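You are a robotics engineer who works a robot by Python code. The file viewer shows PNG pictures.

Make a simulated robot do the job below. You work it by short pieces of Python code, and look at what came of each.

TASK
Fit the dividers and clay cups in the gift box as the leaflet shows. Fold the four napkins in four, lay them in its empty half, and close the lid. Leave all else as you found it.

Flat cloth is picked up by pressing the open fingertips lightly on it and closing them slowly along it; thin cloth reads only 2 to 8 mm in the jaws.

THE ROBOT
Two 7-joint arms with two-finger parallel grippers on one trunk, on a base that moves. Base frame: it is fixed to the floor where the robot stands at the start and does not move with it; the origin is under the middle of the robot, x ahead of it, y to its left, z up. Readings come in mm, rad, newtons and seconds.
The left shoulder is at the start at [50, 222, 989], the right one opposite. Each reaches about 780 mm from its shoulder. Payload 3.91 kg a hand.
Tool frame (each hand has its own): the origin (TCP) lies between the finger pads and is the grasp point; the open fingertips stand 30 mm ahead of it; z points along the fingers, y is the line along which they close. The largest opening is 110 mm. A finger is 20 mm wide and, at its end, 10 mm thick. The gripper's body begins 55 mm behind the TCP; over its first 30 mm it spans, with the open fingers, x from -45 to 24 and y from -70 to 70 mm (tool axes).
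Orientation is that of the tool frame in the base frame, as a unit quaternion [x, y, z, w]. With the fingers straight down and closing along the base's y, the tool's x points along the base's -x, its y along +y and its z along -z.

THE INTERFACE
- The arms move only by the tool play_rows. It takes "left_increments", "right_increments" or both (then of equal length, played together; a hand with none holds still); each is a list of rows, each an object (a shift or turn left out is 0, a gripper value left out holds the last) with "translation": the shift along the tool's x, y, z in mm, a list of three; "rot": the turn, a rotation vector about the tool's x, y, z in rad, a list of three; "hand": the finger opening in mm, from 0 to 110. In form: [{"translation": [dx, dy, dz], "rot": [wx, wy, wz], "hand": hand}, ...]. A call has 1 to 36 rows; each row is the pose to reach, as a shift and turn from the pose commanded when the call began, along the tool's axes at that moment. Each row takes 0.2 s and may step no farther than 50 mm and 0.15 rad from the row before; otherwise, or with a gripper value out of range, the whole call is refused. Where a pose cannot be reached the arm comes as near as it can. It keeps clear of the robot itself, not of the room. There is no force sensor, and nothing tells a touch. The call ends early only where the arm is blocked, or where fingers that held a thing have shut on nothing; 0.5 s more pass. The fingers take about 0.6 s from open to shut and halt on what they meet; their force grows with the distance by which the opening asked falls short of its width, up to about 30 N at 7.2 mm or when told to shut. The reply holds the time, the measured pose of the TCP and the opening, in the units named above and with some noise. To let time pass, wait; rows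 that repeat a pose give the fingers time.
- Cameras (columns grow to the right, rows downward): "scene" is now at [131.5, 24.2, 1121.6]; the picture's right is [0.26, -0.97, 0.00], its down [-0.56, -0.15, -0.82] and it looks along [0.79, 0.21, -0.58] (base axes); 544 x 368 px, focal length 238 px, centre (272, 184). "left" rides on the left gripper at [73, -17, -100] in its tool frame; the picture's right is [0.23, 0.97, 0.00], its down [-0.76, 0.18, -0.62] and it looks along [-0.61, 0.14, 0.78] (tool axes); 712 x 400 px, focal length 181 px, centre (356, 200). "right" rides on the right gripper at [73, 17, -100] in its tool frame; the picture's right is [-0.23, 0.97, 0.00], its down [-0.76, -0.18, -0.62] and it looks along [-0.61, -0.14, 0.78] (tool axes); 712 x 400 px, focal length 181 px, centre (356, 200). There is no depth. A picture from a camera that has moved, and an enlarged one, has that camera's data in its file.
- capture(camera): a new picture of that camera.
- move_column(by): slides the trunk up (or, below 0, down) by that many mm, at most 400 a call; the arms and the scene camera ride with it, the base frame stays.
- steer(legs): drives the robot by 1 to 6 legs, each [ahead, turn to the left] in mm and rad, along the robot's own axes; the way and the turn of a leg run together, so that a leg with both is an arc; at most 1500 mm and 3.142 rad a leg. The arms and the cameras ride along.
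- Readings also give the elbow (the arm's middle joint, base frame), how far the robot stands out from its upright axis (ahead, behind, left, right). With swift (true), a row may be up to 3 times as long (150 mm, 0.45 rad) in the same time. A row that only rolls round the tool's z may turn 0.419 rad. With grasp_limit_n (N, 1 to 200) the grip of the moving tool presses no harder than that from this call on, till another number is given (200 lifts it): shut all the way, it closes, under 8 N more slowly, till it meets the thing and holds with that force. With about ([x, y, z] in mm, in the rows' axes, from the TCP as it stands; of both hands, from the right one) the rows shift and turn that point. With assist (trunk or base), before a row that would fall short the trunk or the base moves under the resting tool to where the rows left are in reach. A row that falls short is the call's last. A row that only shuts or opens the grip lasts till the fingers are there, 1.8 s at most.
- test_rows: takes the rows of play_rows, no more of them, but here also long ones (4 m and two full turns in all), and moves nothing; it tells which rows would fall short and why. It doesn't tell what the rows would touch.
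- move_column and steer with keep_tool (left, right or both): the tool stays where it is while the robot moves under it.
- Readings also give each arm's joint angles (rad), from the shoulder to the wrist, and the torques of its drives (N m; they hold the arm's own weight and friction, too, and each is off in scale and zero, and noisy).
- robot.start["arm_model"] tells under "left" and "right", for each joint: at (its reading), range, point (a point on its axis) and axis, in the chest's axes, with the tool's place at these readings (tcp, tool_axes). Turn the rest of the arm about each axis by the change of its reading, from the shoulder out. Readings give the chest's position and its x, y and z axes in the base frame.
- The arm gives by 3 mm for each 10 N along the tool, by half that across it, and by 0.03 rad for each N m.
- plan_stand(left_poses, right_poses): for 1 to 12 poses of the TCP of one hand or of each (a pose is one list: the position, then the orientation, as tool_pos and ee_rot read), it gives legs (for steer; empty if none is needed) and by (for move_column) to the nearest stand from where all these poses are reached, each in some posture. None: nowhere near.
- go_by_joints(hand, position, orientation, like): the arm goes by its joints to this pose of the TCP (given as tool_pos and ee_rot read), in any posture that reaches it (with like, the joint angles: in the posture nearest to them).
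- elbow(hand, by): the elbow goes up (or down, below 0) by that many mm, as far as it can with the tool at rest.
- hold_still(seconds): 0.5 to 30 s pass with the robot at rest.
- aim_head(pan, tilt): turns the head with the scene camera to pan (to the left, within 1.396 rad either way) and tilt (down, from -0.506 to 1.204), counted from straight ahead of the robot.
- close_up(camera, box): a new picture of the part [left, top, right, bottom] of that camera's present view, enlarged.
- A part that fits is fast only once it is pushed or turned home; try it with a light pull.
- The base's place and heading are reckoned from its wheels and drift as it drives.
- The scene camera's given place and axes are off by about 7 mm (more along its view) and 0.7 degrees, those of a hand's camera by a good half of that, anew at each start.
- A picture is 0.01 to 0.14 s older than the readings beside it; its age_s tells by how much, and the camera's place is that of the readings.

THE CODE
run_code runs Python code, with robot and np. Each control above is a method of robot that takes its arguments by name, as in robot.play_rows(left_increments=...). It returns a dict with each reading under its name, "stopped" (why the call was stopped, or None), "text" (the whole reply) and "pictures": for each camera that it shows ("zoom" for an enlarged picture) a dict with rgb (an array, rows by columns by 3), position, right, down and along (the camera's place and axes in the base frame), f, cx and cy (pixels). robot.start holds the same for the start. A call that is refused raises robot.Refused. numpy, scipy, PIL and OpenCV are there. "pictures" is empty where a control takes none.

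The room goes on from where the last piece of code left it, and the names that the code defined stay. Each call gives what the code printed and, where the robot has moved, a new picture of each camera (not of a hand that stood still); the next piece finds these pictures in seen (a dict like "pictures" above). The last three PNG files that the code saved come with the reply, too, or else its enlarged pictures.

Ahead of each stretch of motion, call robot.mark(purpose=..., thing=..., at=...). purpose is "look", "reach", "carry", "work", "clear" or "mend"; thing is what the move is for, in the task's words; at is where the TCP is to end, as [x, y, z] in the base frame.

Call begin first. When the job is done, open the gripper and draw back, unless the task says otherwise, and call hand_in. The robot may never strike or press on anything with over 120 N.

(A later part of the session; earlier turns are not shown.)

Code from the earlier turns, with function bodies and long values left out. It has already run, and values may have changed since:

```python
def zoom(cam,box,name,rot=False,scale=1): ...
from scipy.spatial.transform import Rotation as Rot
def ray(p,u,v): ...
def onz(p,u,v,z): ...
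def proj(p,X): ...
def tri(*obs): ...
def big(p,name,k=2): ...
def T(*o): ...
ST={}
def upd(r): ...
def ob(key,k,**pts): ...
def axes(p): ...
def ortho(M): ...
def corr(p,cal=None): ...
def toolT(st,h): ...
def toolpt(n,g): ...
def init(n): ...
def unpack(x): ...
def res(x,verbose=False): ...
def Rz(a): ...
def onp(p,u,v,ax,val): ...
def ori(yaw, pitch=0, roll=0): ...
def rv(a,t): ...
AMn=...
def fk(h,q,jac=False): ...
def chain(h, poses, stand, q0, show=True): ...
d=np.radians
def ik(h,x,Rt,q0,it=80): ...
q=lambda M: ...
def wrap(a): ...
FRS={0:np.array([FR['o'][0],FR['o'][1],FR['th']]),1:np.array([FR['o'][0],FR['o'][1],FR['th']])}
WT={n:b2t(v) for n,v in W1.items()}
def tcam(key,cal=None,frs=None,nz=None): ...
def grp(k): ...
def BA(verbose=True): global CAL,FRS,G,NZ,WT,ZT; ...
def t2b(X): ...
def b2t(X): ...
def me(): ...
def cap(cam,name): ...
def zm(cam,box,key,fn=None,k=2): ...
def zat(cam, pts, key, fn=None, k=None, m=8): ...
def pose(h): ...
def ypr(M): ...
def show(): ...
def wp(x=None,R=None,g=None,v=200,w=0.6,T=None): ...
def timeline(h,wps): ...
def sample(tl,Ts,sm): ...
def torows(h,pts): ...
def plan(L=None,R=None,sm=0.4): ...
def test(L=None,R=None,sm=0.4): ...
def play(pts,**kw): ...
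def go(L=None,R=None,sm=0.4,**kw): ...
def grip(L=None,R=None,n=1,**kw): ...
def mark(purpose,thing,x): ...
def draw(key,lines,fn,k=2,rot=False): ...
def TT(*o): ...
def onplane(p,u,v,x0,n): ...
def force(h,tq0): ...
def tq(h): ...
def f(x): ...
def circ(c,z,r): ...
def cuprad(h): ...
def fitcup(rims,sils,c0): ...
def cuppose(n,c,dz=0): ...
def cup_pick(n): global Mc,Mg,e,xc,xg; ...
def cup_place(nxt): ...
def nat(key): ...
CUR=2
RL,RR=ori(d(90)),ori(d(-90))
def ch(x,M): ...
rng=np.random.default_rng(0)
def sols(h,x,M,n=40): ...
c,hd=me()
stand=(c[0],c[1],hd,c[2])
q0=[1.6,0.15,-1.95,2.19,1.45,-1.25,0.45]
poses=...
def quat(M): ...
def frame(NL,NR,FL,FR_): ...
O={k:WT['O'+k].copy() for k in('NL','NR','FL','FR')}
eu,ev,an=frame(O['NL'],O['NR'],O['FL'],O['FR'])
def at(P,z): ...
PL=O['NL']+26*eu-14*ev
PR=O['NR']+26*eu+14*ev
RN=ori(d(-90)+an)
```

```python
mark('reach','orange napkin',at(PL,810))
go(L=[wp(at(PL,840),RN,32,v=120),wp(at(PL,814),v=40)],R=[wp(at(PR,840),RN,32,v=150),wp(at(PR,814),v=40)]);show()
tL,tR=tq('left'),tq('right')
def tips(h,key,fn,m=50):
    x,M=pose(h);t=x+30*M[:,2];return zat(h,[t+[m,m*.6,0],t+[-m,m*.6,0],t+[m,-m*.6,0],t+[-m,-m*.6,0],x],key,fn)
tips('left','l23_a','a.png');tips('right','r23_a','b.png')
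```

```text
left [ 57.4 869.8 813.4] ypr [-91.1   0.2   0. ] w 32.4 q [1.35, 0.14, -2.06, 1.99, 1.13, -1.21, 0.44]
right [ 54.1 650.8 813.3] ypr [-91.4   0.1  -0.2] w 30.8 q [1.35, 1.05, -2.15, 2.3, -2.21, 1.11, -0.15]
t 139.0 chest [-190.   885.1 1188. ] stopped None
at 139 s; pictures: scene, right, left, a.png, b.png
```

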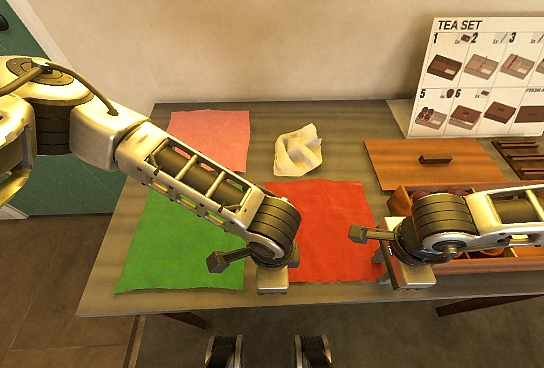

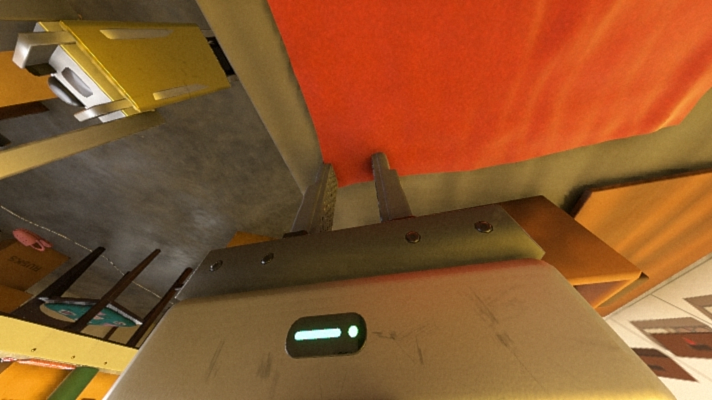

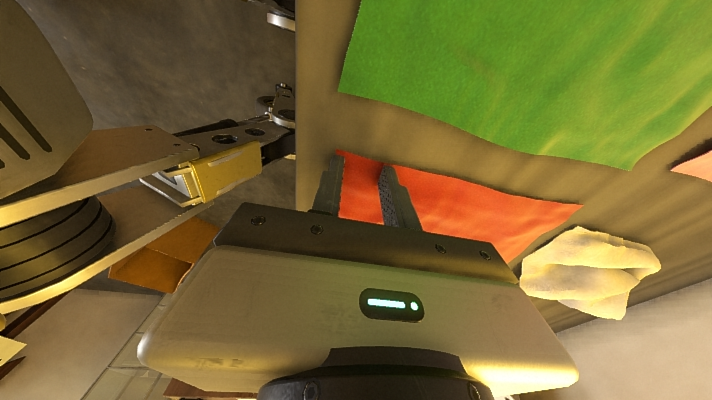

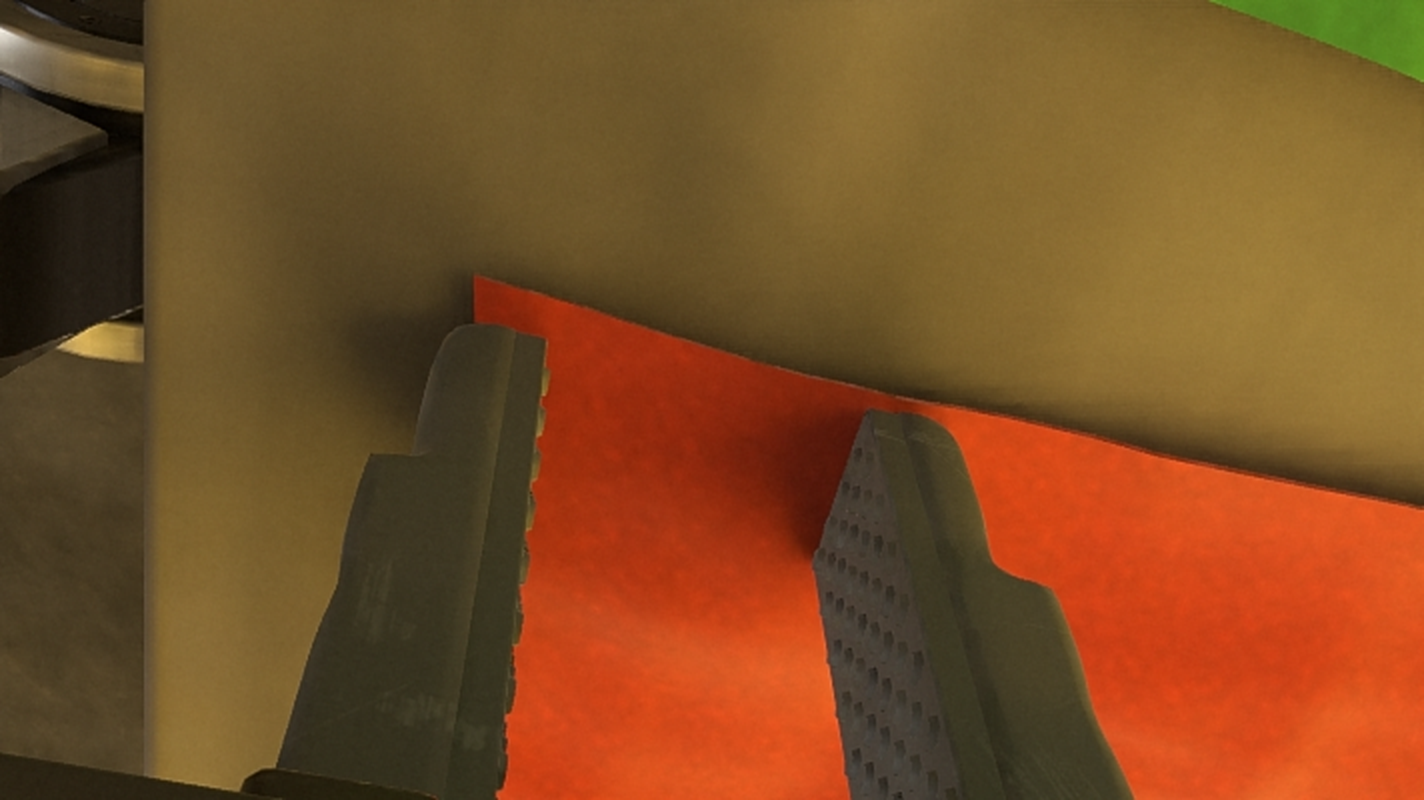

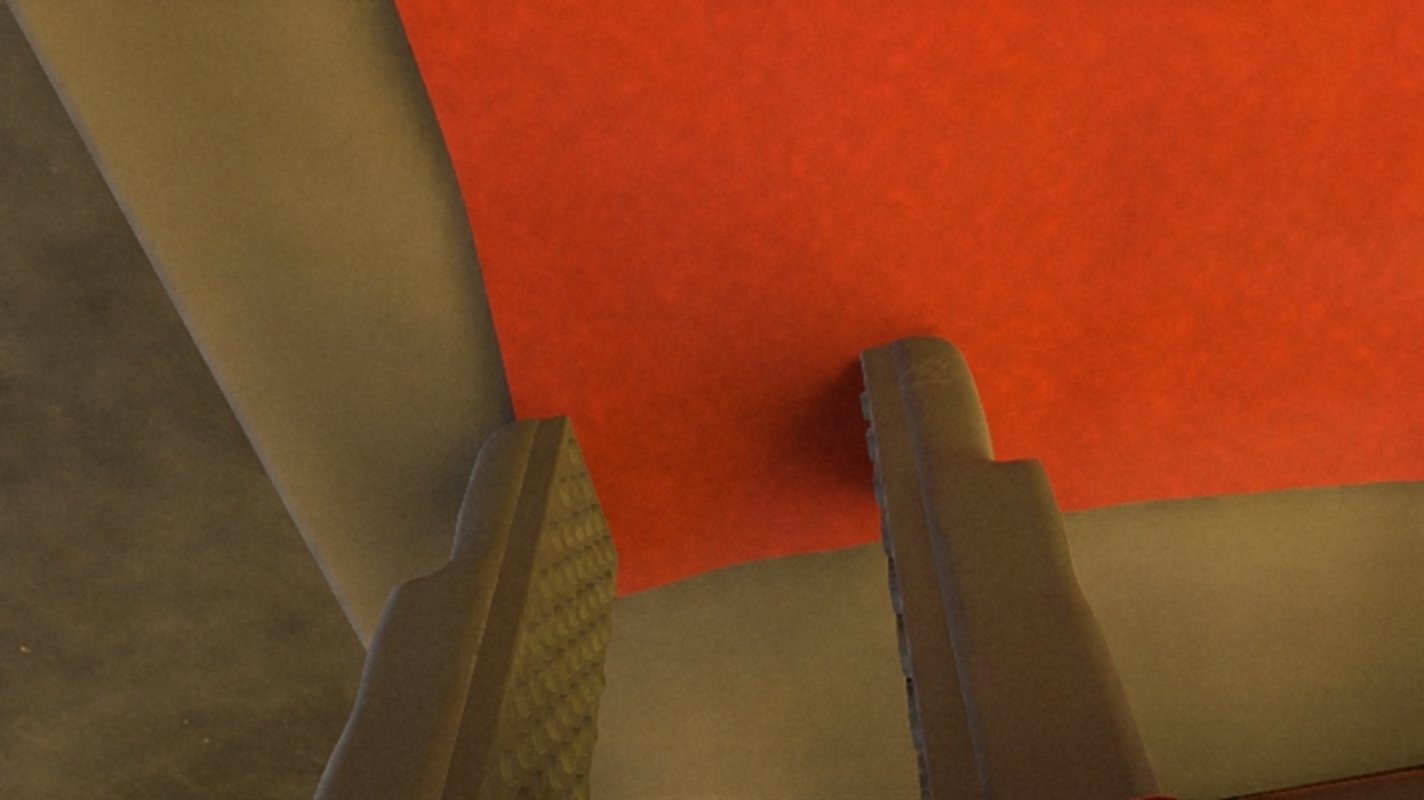

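```python
mark('work','orange napkin',at(PL,810))
go(L=[wp(at(PL+1*eu-1*ev,809),RN,v=15)],R=[wp(at(PR+2*eu,809),RN,v=15)],sm=0.2);show();print(force('left',tL),force('right',tR))
tips('left','l24_a','a.png');tips('right','r24_a','b.png')
```

```text
left off by [-0.7  0.3  2.3] 0.2 deg
right off by [-1.2  0.3  2.4] 0.3 deg
left [ 58.6 869.6 811.3] ypr [-91.1   0.2   0. ] w 32.4 q [1.34, 0.14, -2.06, 1.98, 1.13, -1.2, 0.43]
right [ 55.1 650.9 811.4] ypr [-90.7   0.1   0.1] w 30.8 q [1.35, 1.04, -2.15, 2.29, -2.22, 1.11, -0.16]
t 139.9 chest [-190.6  885.2 1188.2] stopped None
[ 2.  -0.9 -5.8] [ 2.3  0.9 -6.3]
at 140 s; pictures: scene, a.png, b.png
```

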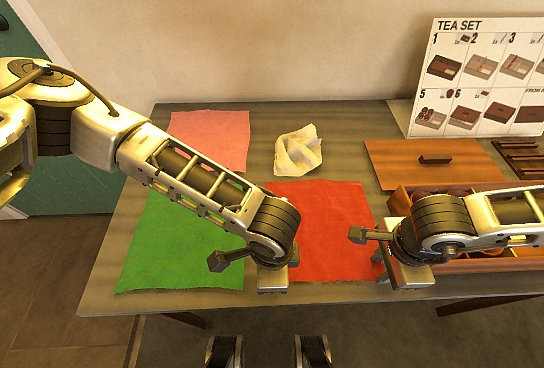

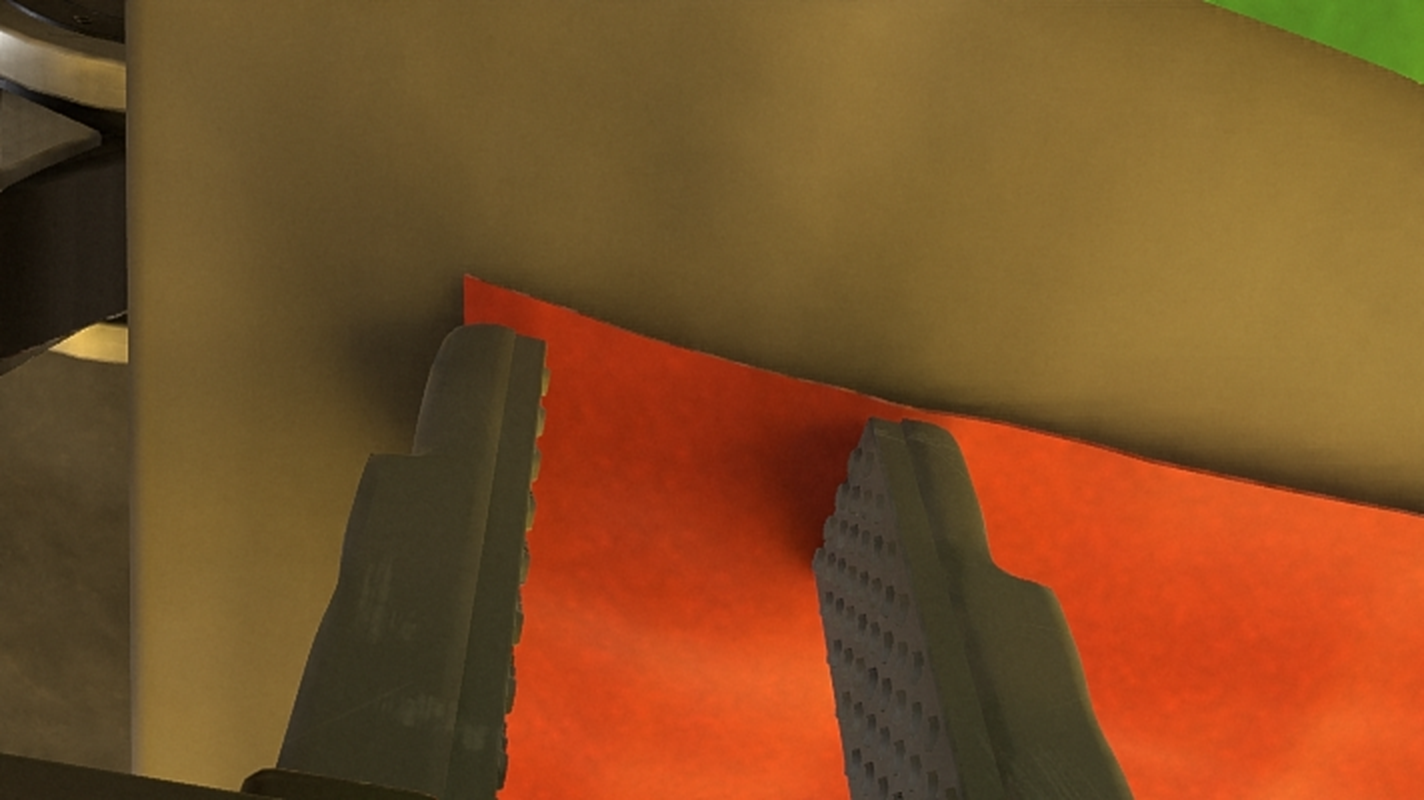

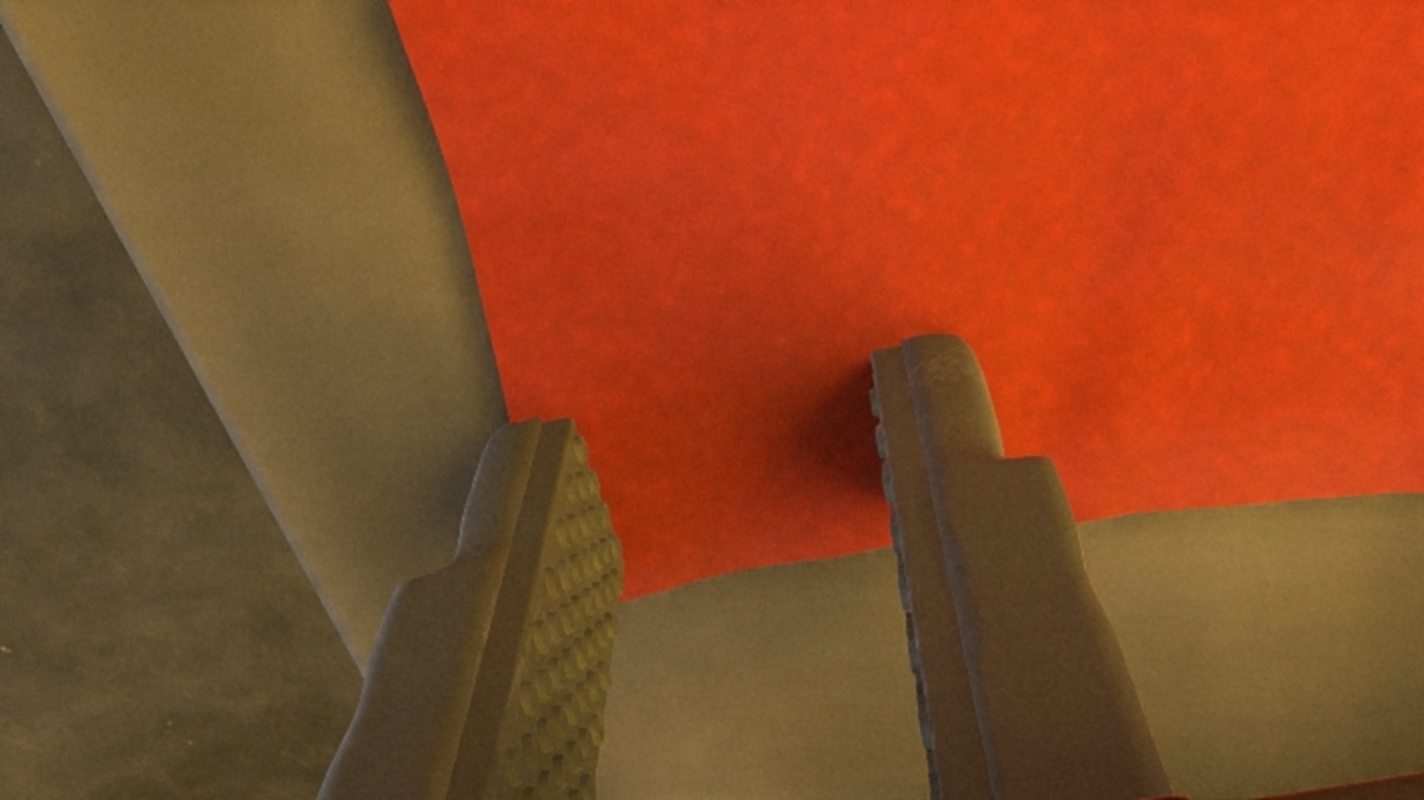

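```python
def pinch(hands,w0,side=1,limit=200,step=4.):
    # side: +1 keeps the +y finger in place, -1 the other, 0 closes evenly
    ws=list(np.arange(w0-step,2.9,-step))+[0,0];kw={}
    for h in hands:
        sd=side[h] if isinstance(side,dict) else side
        kw[h+'_increments']=[{'translation':[0,float(sd*(w0-max(ws[min(i+1,len(ws)-1)],4))/2),0],'hand':float(w)} for i,w in enumerate(ws)]
    r=upd(robot.play_rows(grasp_limit_n=limit,**kw));print('width',ST['left_gripper_width'],ST['right_gripper_width'],r['stopped'])
pinch(['left','right'],31.5);show()
tips('left','l25_a','a.png');tips('right','r25_a','b.png')
```

```text
width 2.0 2.0 None
left [ 72.9 868.9 811.4] ypr [-90.9  -0.2  -0. ] w 2.0 q [1.35, 0.15, -2.05, 1.94, 1.16, -1.2, 0.38]
right [ 69.8 650.8 811.4] ypr [-90.7  -0.4   0.1] w 2.0 q [1.36, 1.03, -2.13, 2.25, -2.18, 1.09, -0.2]
t 142.6 chest [-190.5  885.3 1188. ] stopped None
at 143 s; pictures: scene, right, left, a.png, b.png
```

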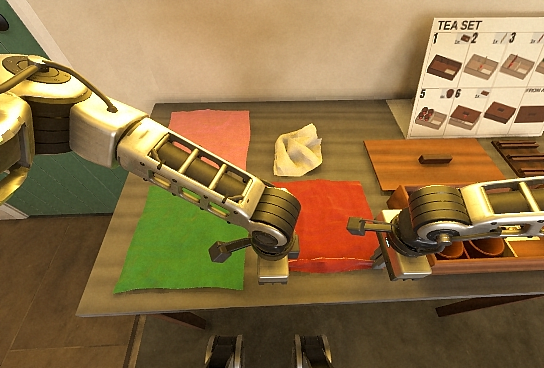

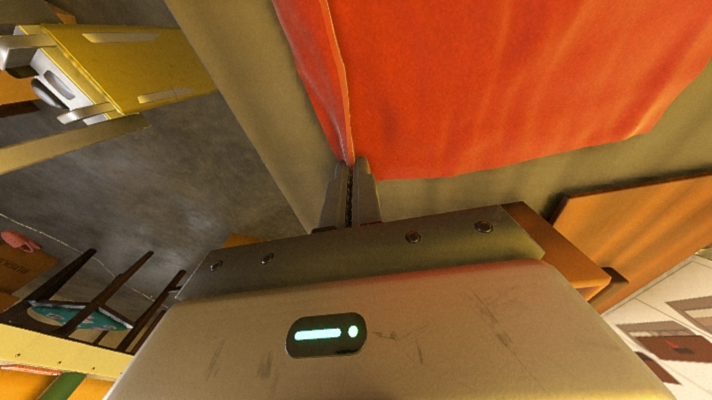

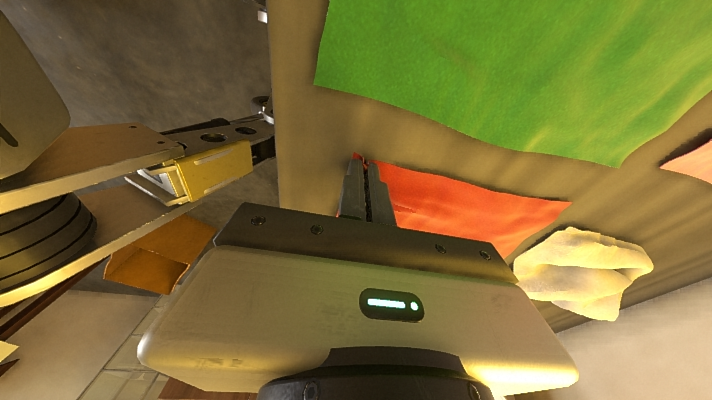

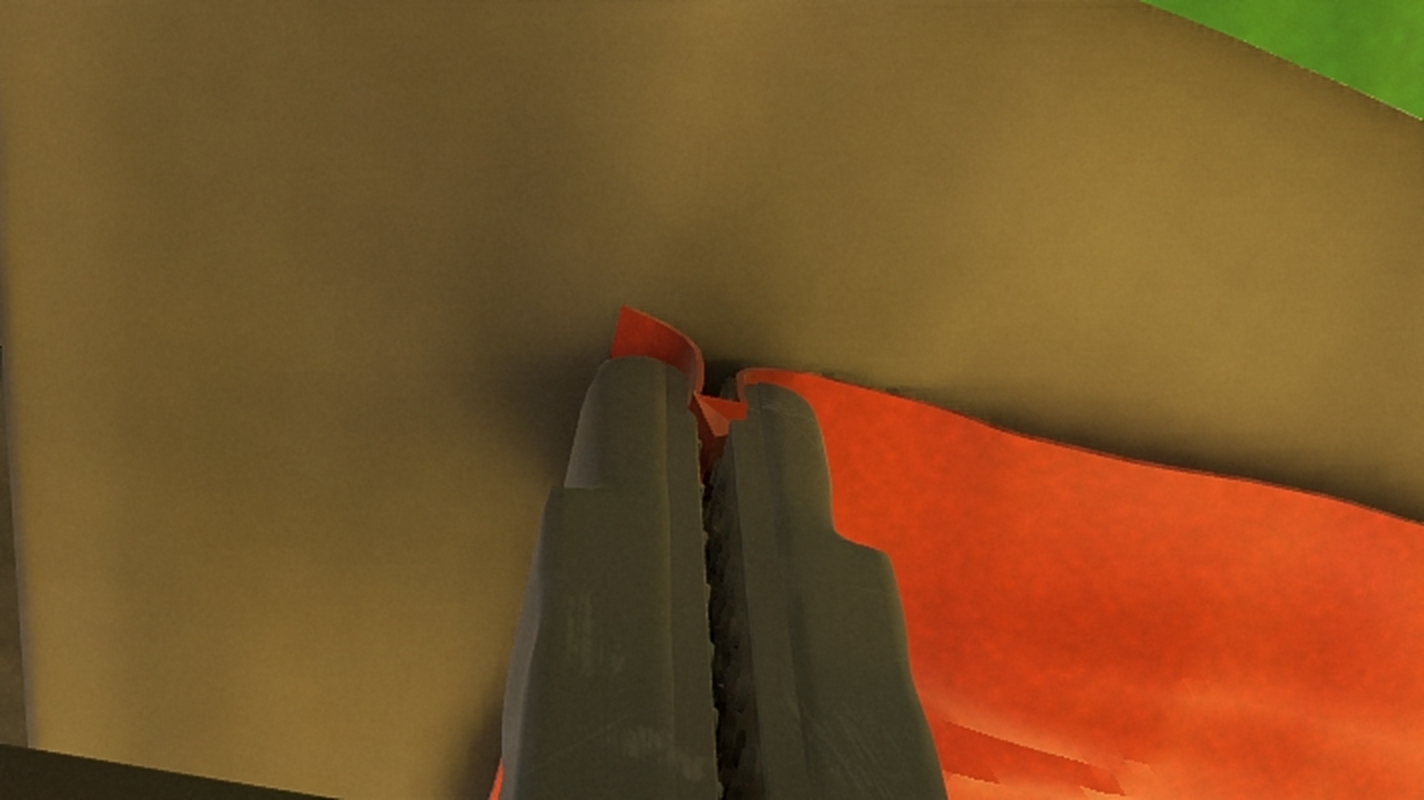

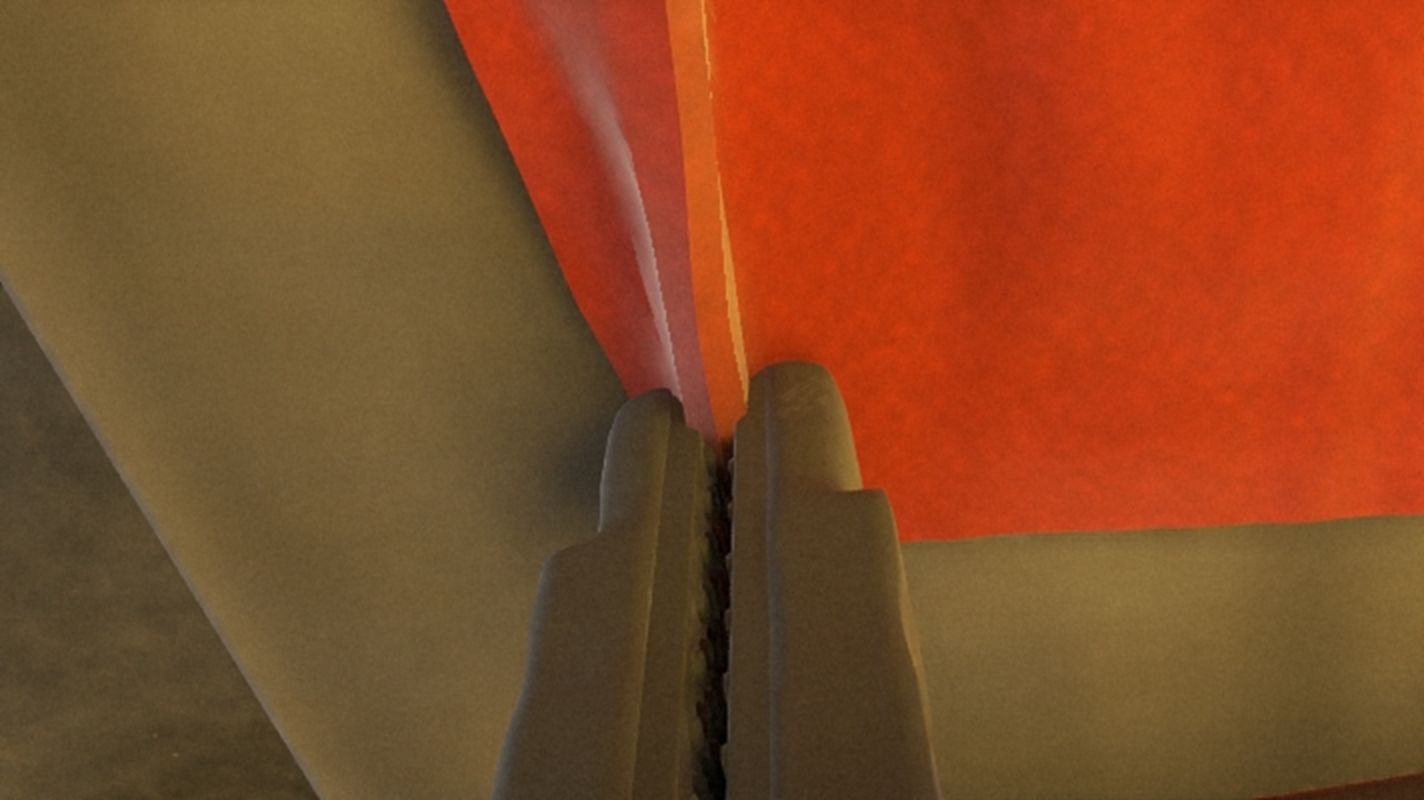

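```python
def arc(p0,p1,H,a0,a1,n=7,v=110,R=None):
    out=[]
    for a in np.linspace(a0,a1,n+1)[1:]:
        s_=(1-np.cos(a))/2;s_=0.7*s_+0.3*a/np.pi
        x=p0+(p1-p0)*s_;x=x+[0,0,H*np.sin(a)];out.append(wp(x,R,v=v))
    return out
xl,_=pose('left');xr,_=pose('right')
EL=at(O['FL']-41*eu-14*ev,818);ER=at(O['FR']-41*eu+14*ev,818);print(EL,ER)
xl0,xr0=xl+[0,0,2],xr+[0,0,2]
mark('work','orange napkin',EL)
go(L=arc(xl0,EL,66,0,d(135)),R=arc(xr0,ER,66,0,d(135)));show()
cap('left','l26');cap('right','r26')
zat('left',[[140,885,780],[290,885,780],[150,885,860],[290,800,780],[140,920,780],[290,920,780]],'l26_a','a.png')
zat('right',[[140,630,780],[290,630,780],[150,630,860],[290,750,780],[140,750,780]],'r26_a','b.png')
zat('scene',[[30,620,780],[300,620,780],[30,900,780],[300,900,860]],'s26_a','c.png')
```

```text
[242.7 866.4 818. ] [238.7 644.4 818. ]
left off by [ 0.6 -0.1 -2.3] 0.4 deg
right off by [ 0.3  0.6 -2. ] 0.1 deg
left [213.2 866.7 861.6] ypr [-91.1   0.1  -0.2] w 2.0 q [1.48, 0.2, -1.91, 1.58, 1.47, -1.22, -0.13]
right [209.  646.1 861.9] ypr [-90.7  -0.5  -0. ] w 2.0 q [1.53, 0.87, -1.98, 1.85, -1.73, 1.14, -0.58]
t 145.3 chest [-190.1  885.  1188.5] stopped None
at 145 s; pictures: scene, right, left, a.png, b.png, c.png
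```

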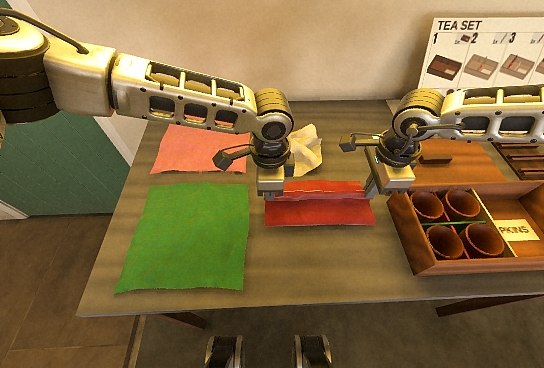

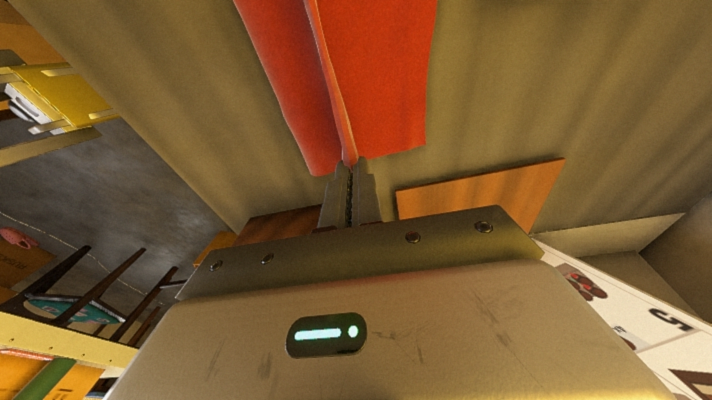

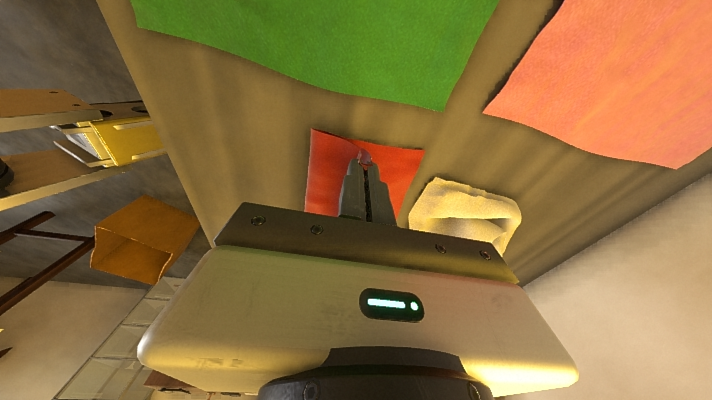

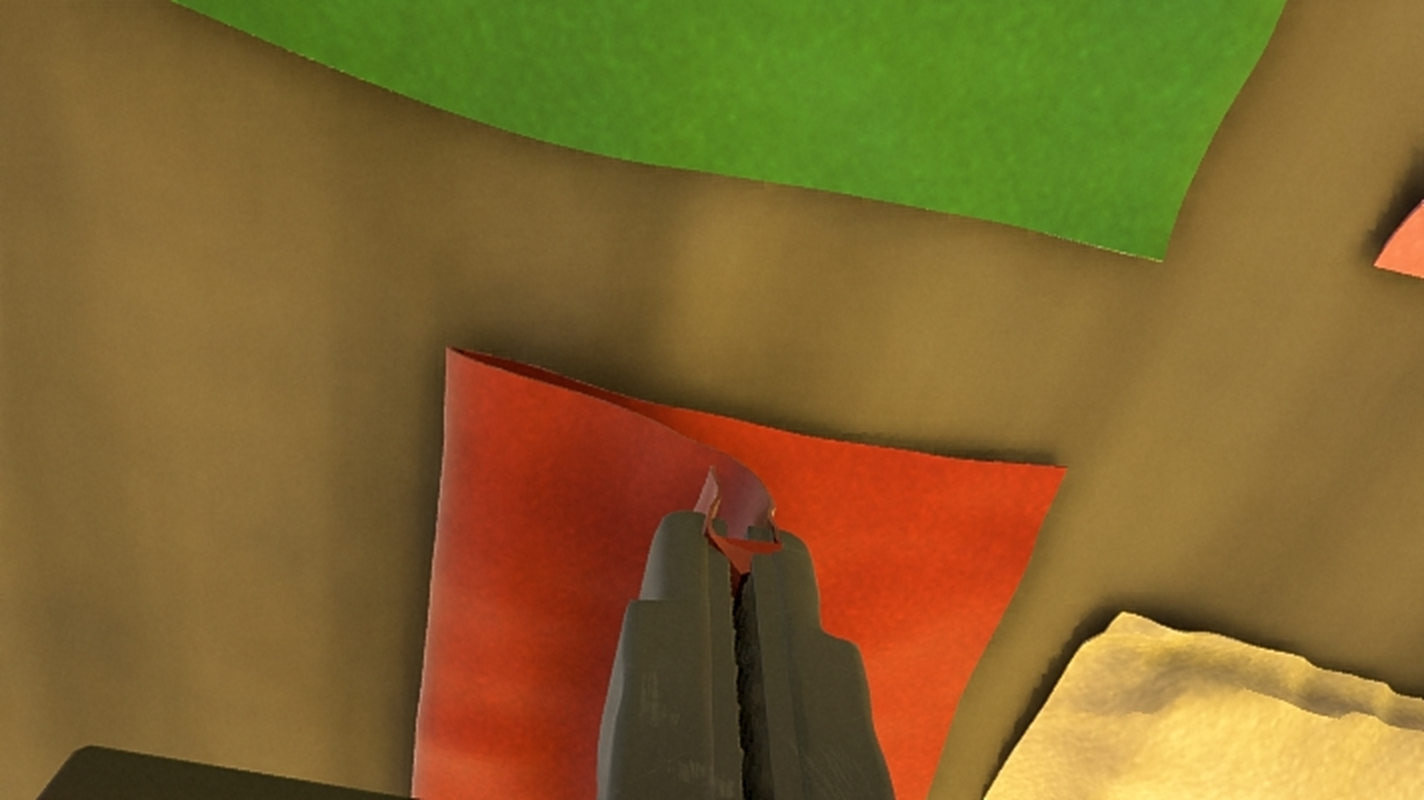

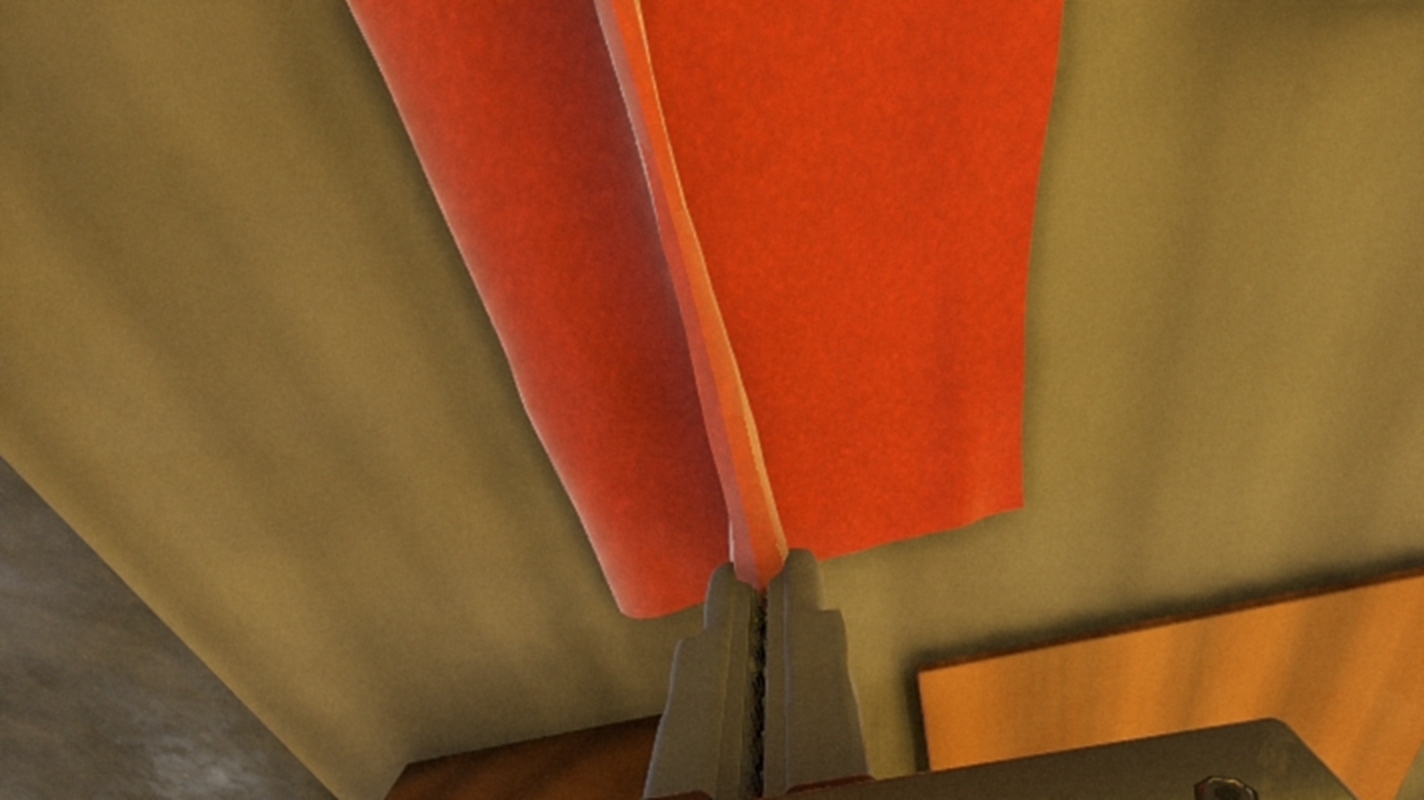

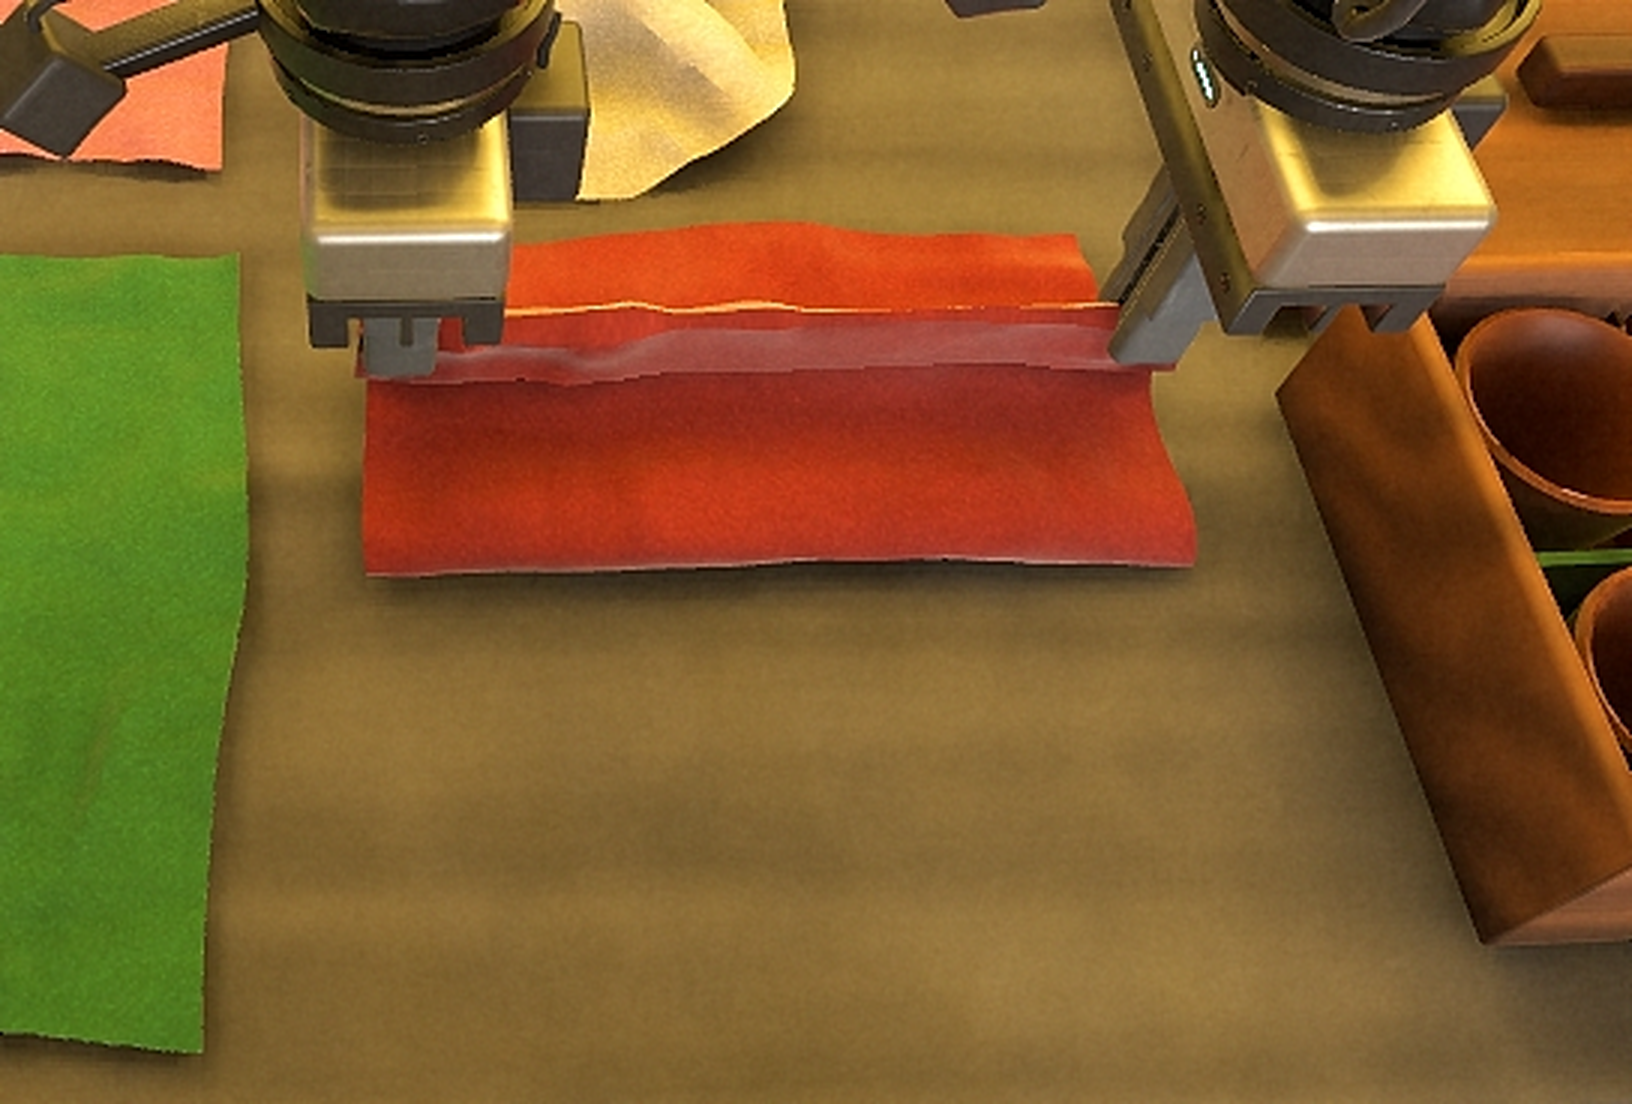

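```python
p=tcam('l26_a');print(onz(p,1067/2,467/2,783),onz(p,447/2,347/2,786));p=tcam('r26_a');print(onz(p,1023/2,506/2,783),onz(p,622/2,612/2,786))
mark('work','orange napkin',EL)
go(L=arc(xl0,EL,66,d(135),d(180),3,80),R=arc(xr0,ER,66,d(135),d(180),3,80));show()
def unpinch(hands,w1,side=0,step=8.):
    ws=list(np.arange(2+step,w1+0.1,step));kw={}
    for h in hands:
        sd=side[h] if isinstance(side,dict) else side
        kw[h+'_increments']=[{'translation':[0,float(sd*(w-2)/2),0],'hand':float(w)} for w in ws]
    r=upd(robot.play_rows(**kw));print('width',ST['left_gripper_width'],ST['right_gripper_width'],r['stopped'])
unpinch(['left','right'],42,side=0.6)
tips('left','l27_a','a.png',70);tips('right','r27_a','b.png',70)
zat('scene',[[130,620,780],[300,620,780],[130,900,780],[300,900,820]],'s27_a','c.png')
```

```text
[284.  879.3 783. ] [161.3 878.1 786. ]
[278.8 631.6 783. ] [153.5 627.8 786. ]
left off by [ 0.8 -1.1  2.1] 0.3 deg
left [243.6 865.3 820.1] ypr [-91.1   0.2   0. ] w 2.0 q [1.38, 0.14, -1.92, 1.37, 1.45, -1.17, -0.26]
right [239.  644.5 818.7] ypr [-90.7  -0.3   0.1] w 2.0 q [1.43, 0.76, -1.98, 1.64, -1.72, 1.07, -0.66]
t 147.0 chest [-190.2  885.  1188.6] stopped None
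width 41.7 42.1 None
at 148 s; pictures: scene, right, left, a.png, b.png, c.png
```

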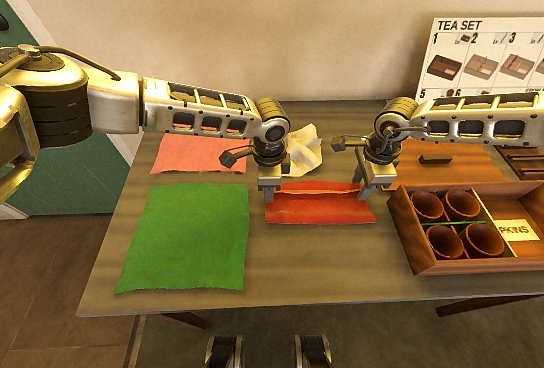

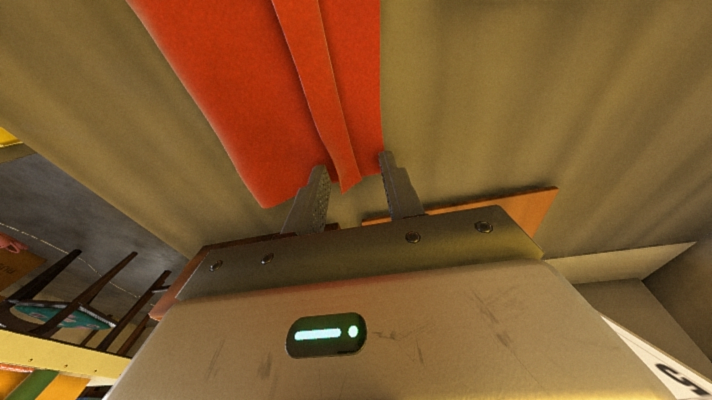

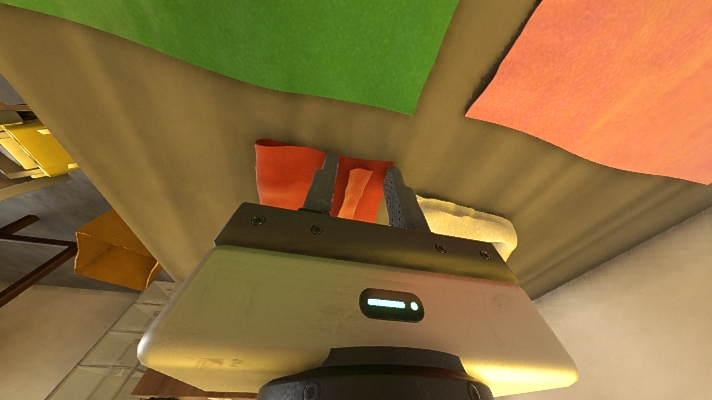

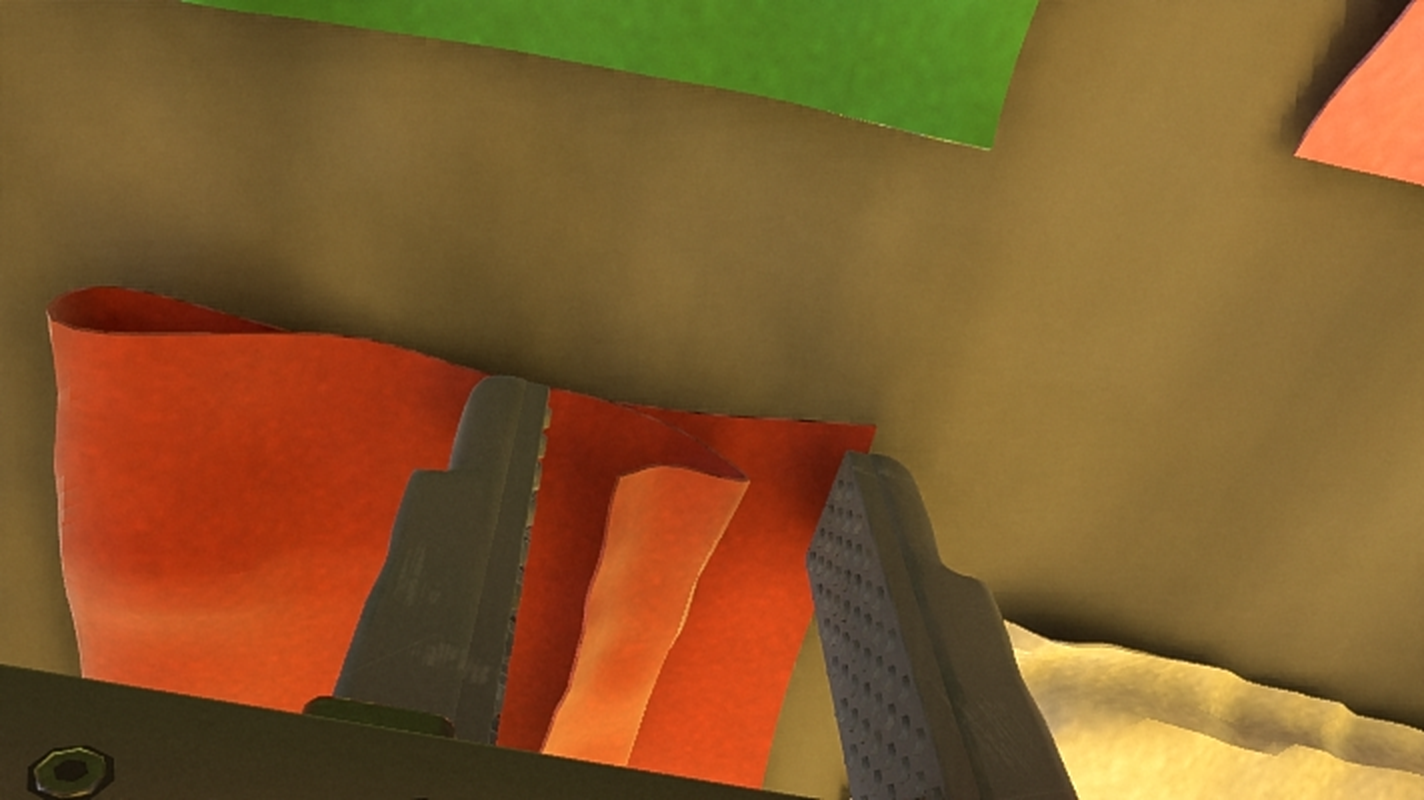

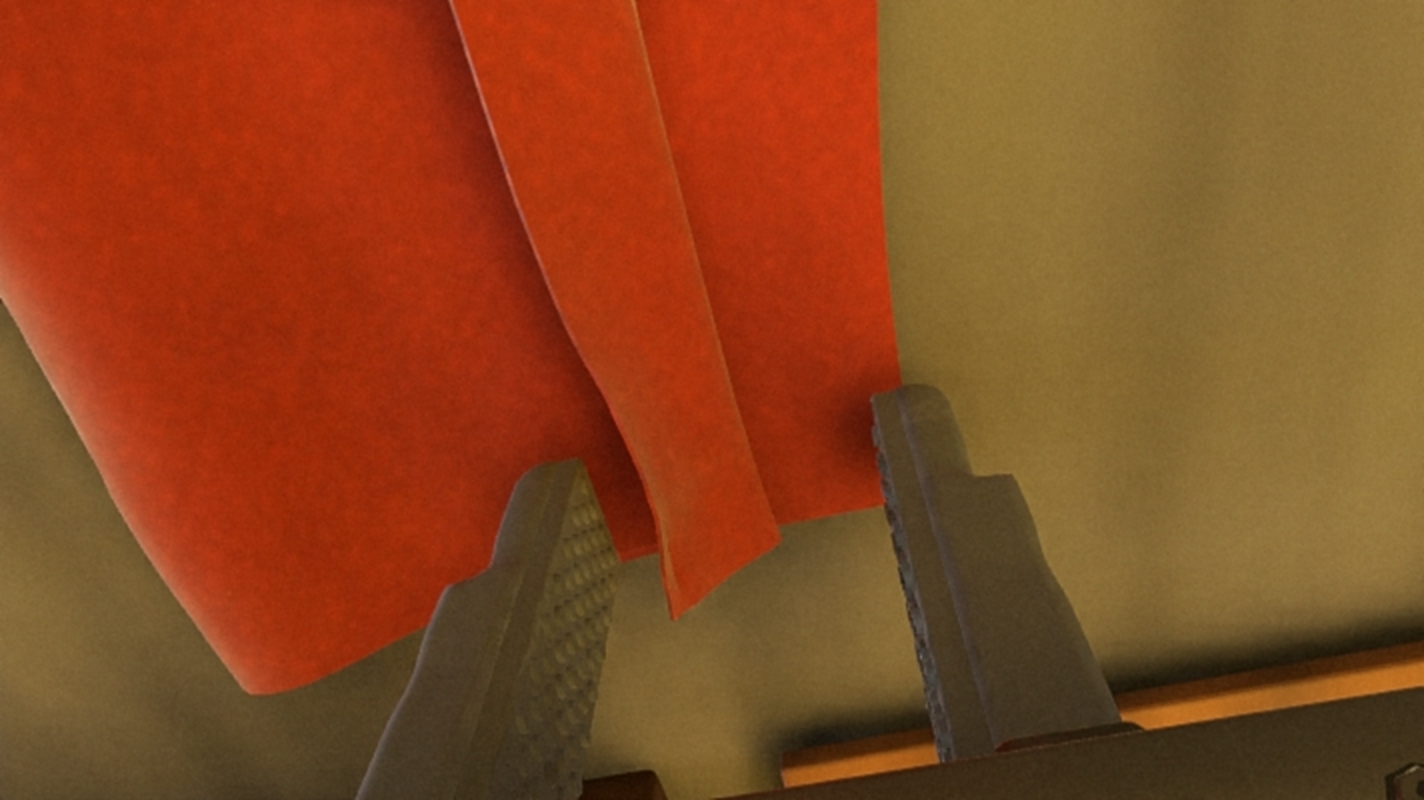

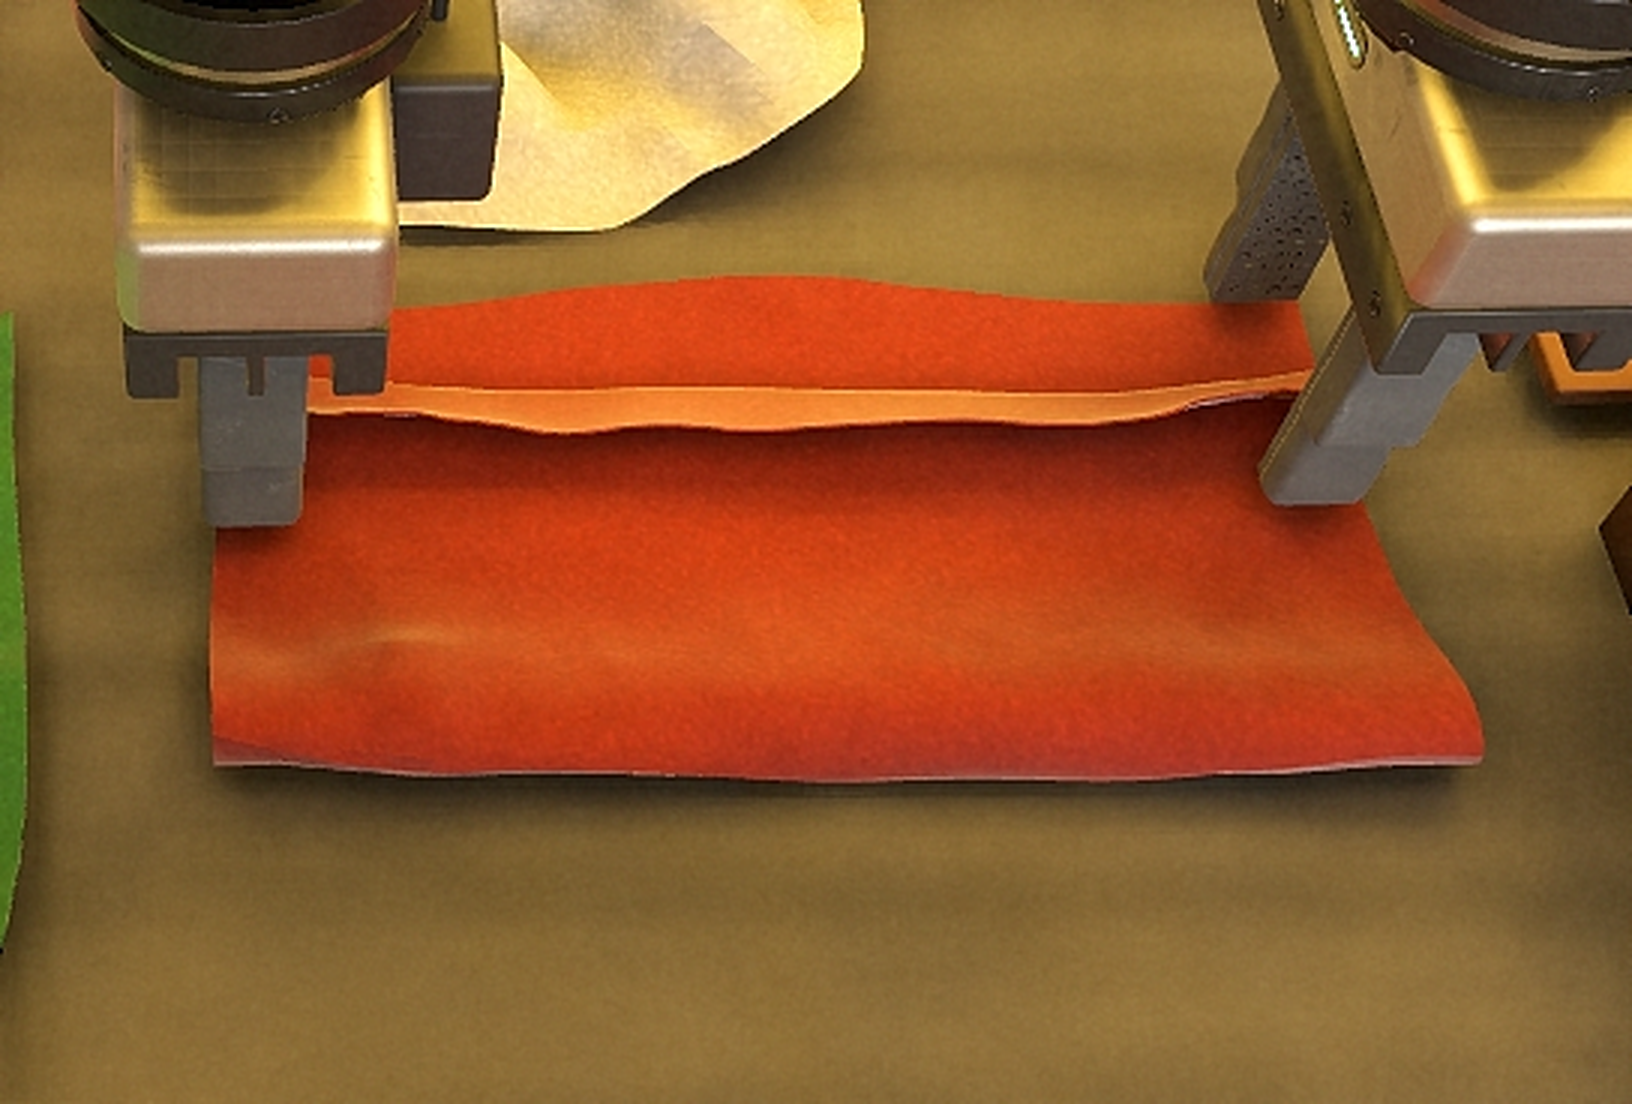

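```python
xl,_=pose('left');xr,_=pose('right');print(xl,xr)
mark('work','orange napkin',at(xl+45*eu,817))
go(L=[wp(at(xl+22*eu,817),v=50),wp(at(xl+46*eu,816),v=50)],R=[wp(at(xr+22*eu,817),v=50),wp(at(xr+46*eu,816),v=50)]);show()
tips('left','l28_a','a.png',80);tips('right','r28_a','b.png',80)
zat('scene',[[130,620,780],[300,620,780],[130,900,780],[300,900,820]],'s28_a','c.png')
```

```text
[254.2 867.  817.3] [250.4 643.1 818.3]
left [300.6 866.4 816.3] ypr [-91.1   0.   -0.2] w 41.7 q [1.34, 0.07, -1.86, 1.06, 1.52, -1.19, -0.51]
right [296.6 642.3 816.6] ypr [-90.7  -0.2  -0.1] w 42.1 q [1.4, 0.63, -1.92, 1.35, -1.61, 1.1, -0.85]
t 149.9 chest [-190.   885.1 1188.5] stopped None
at 150 s; pictures: scene, right, left, a.png, b.png, c.png
```

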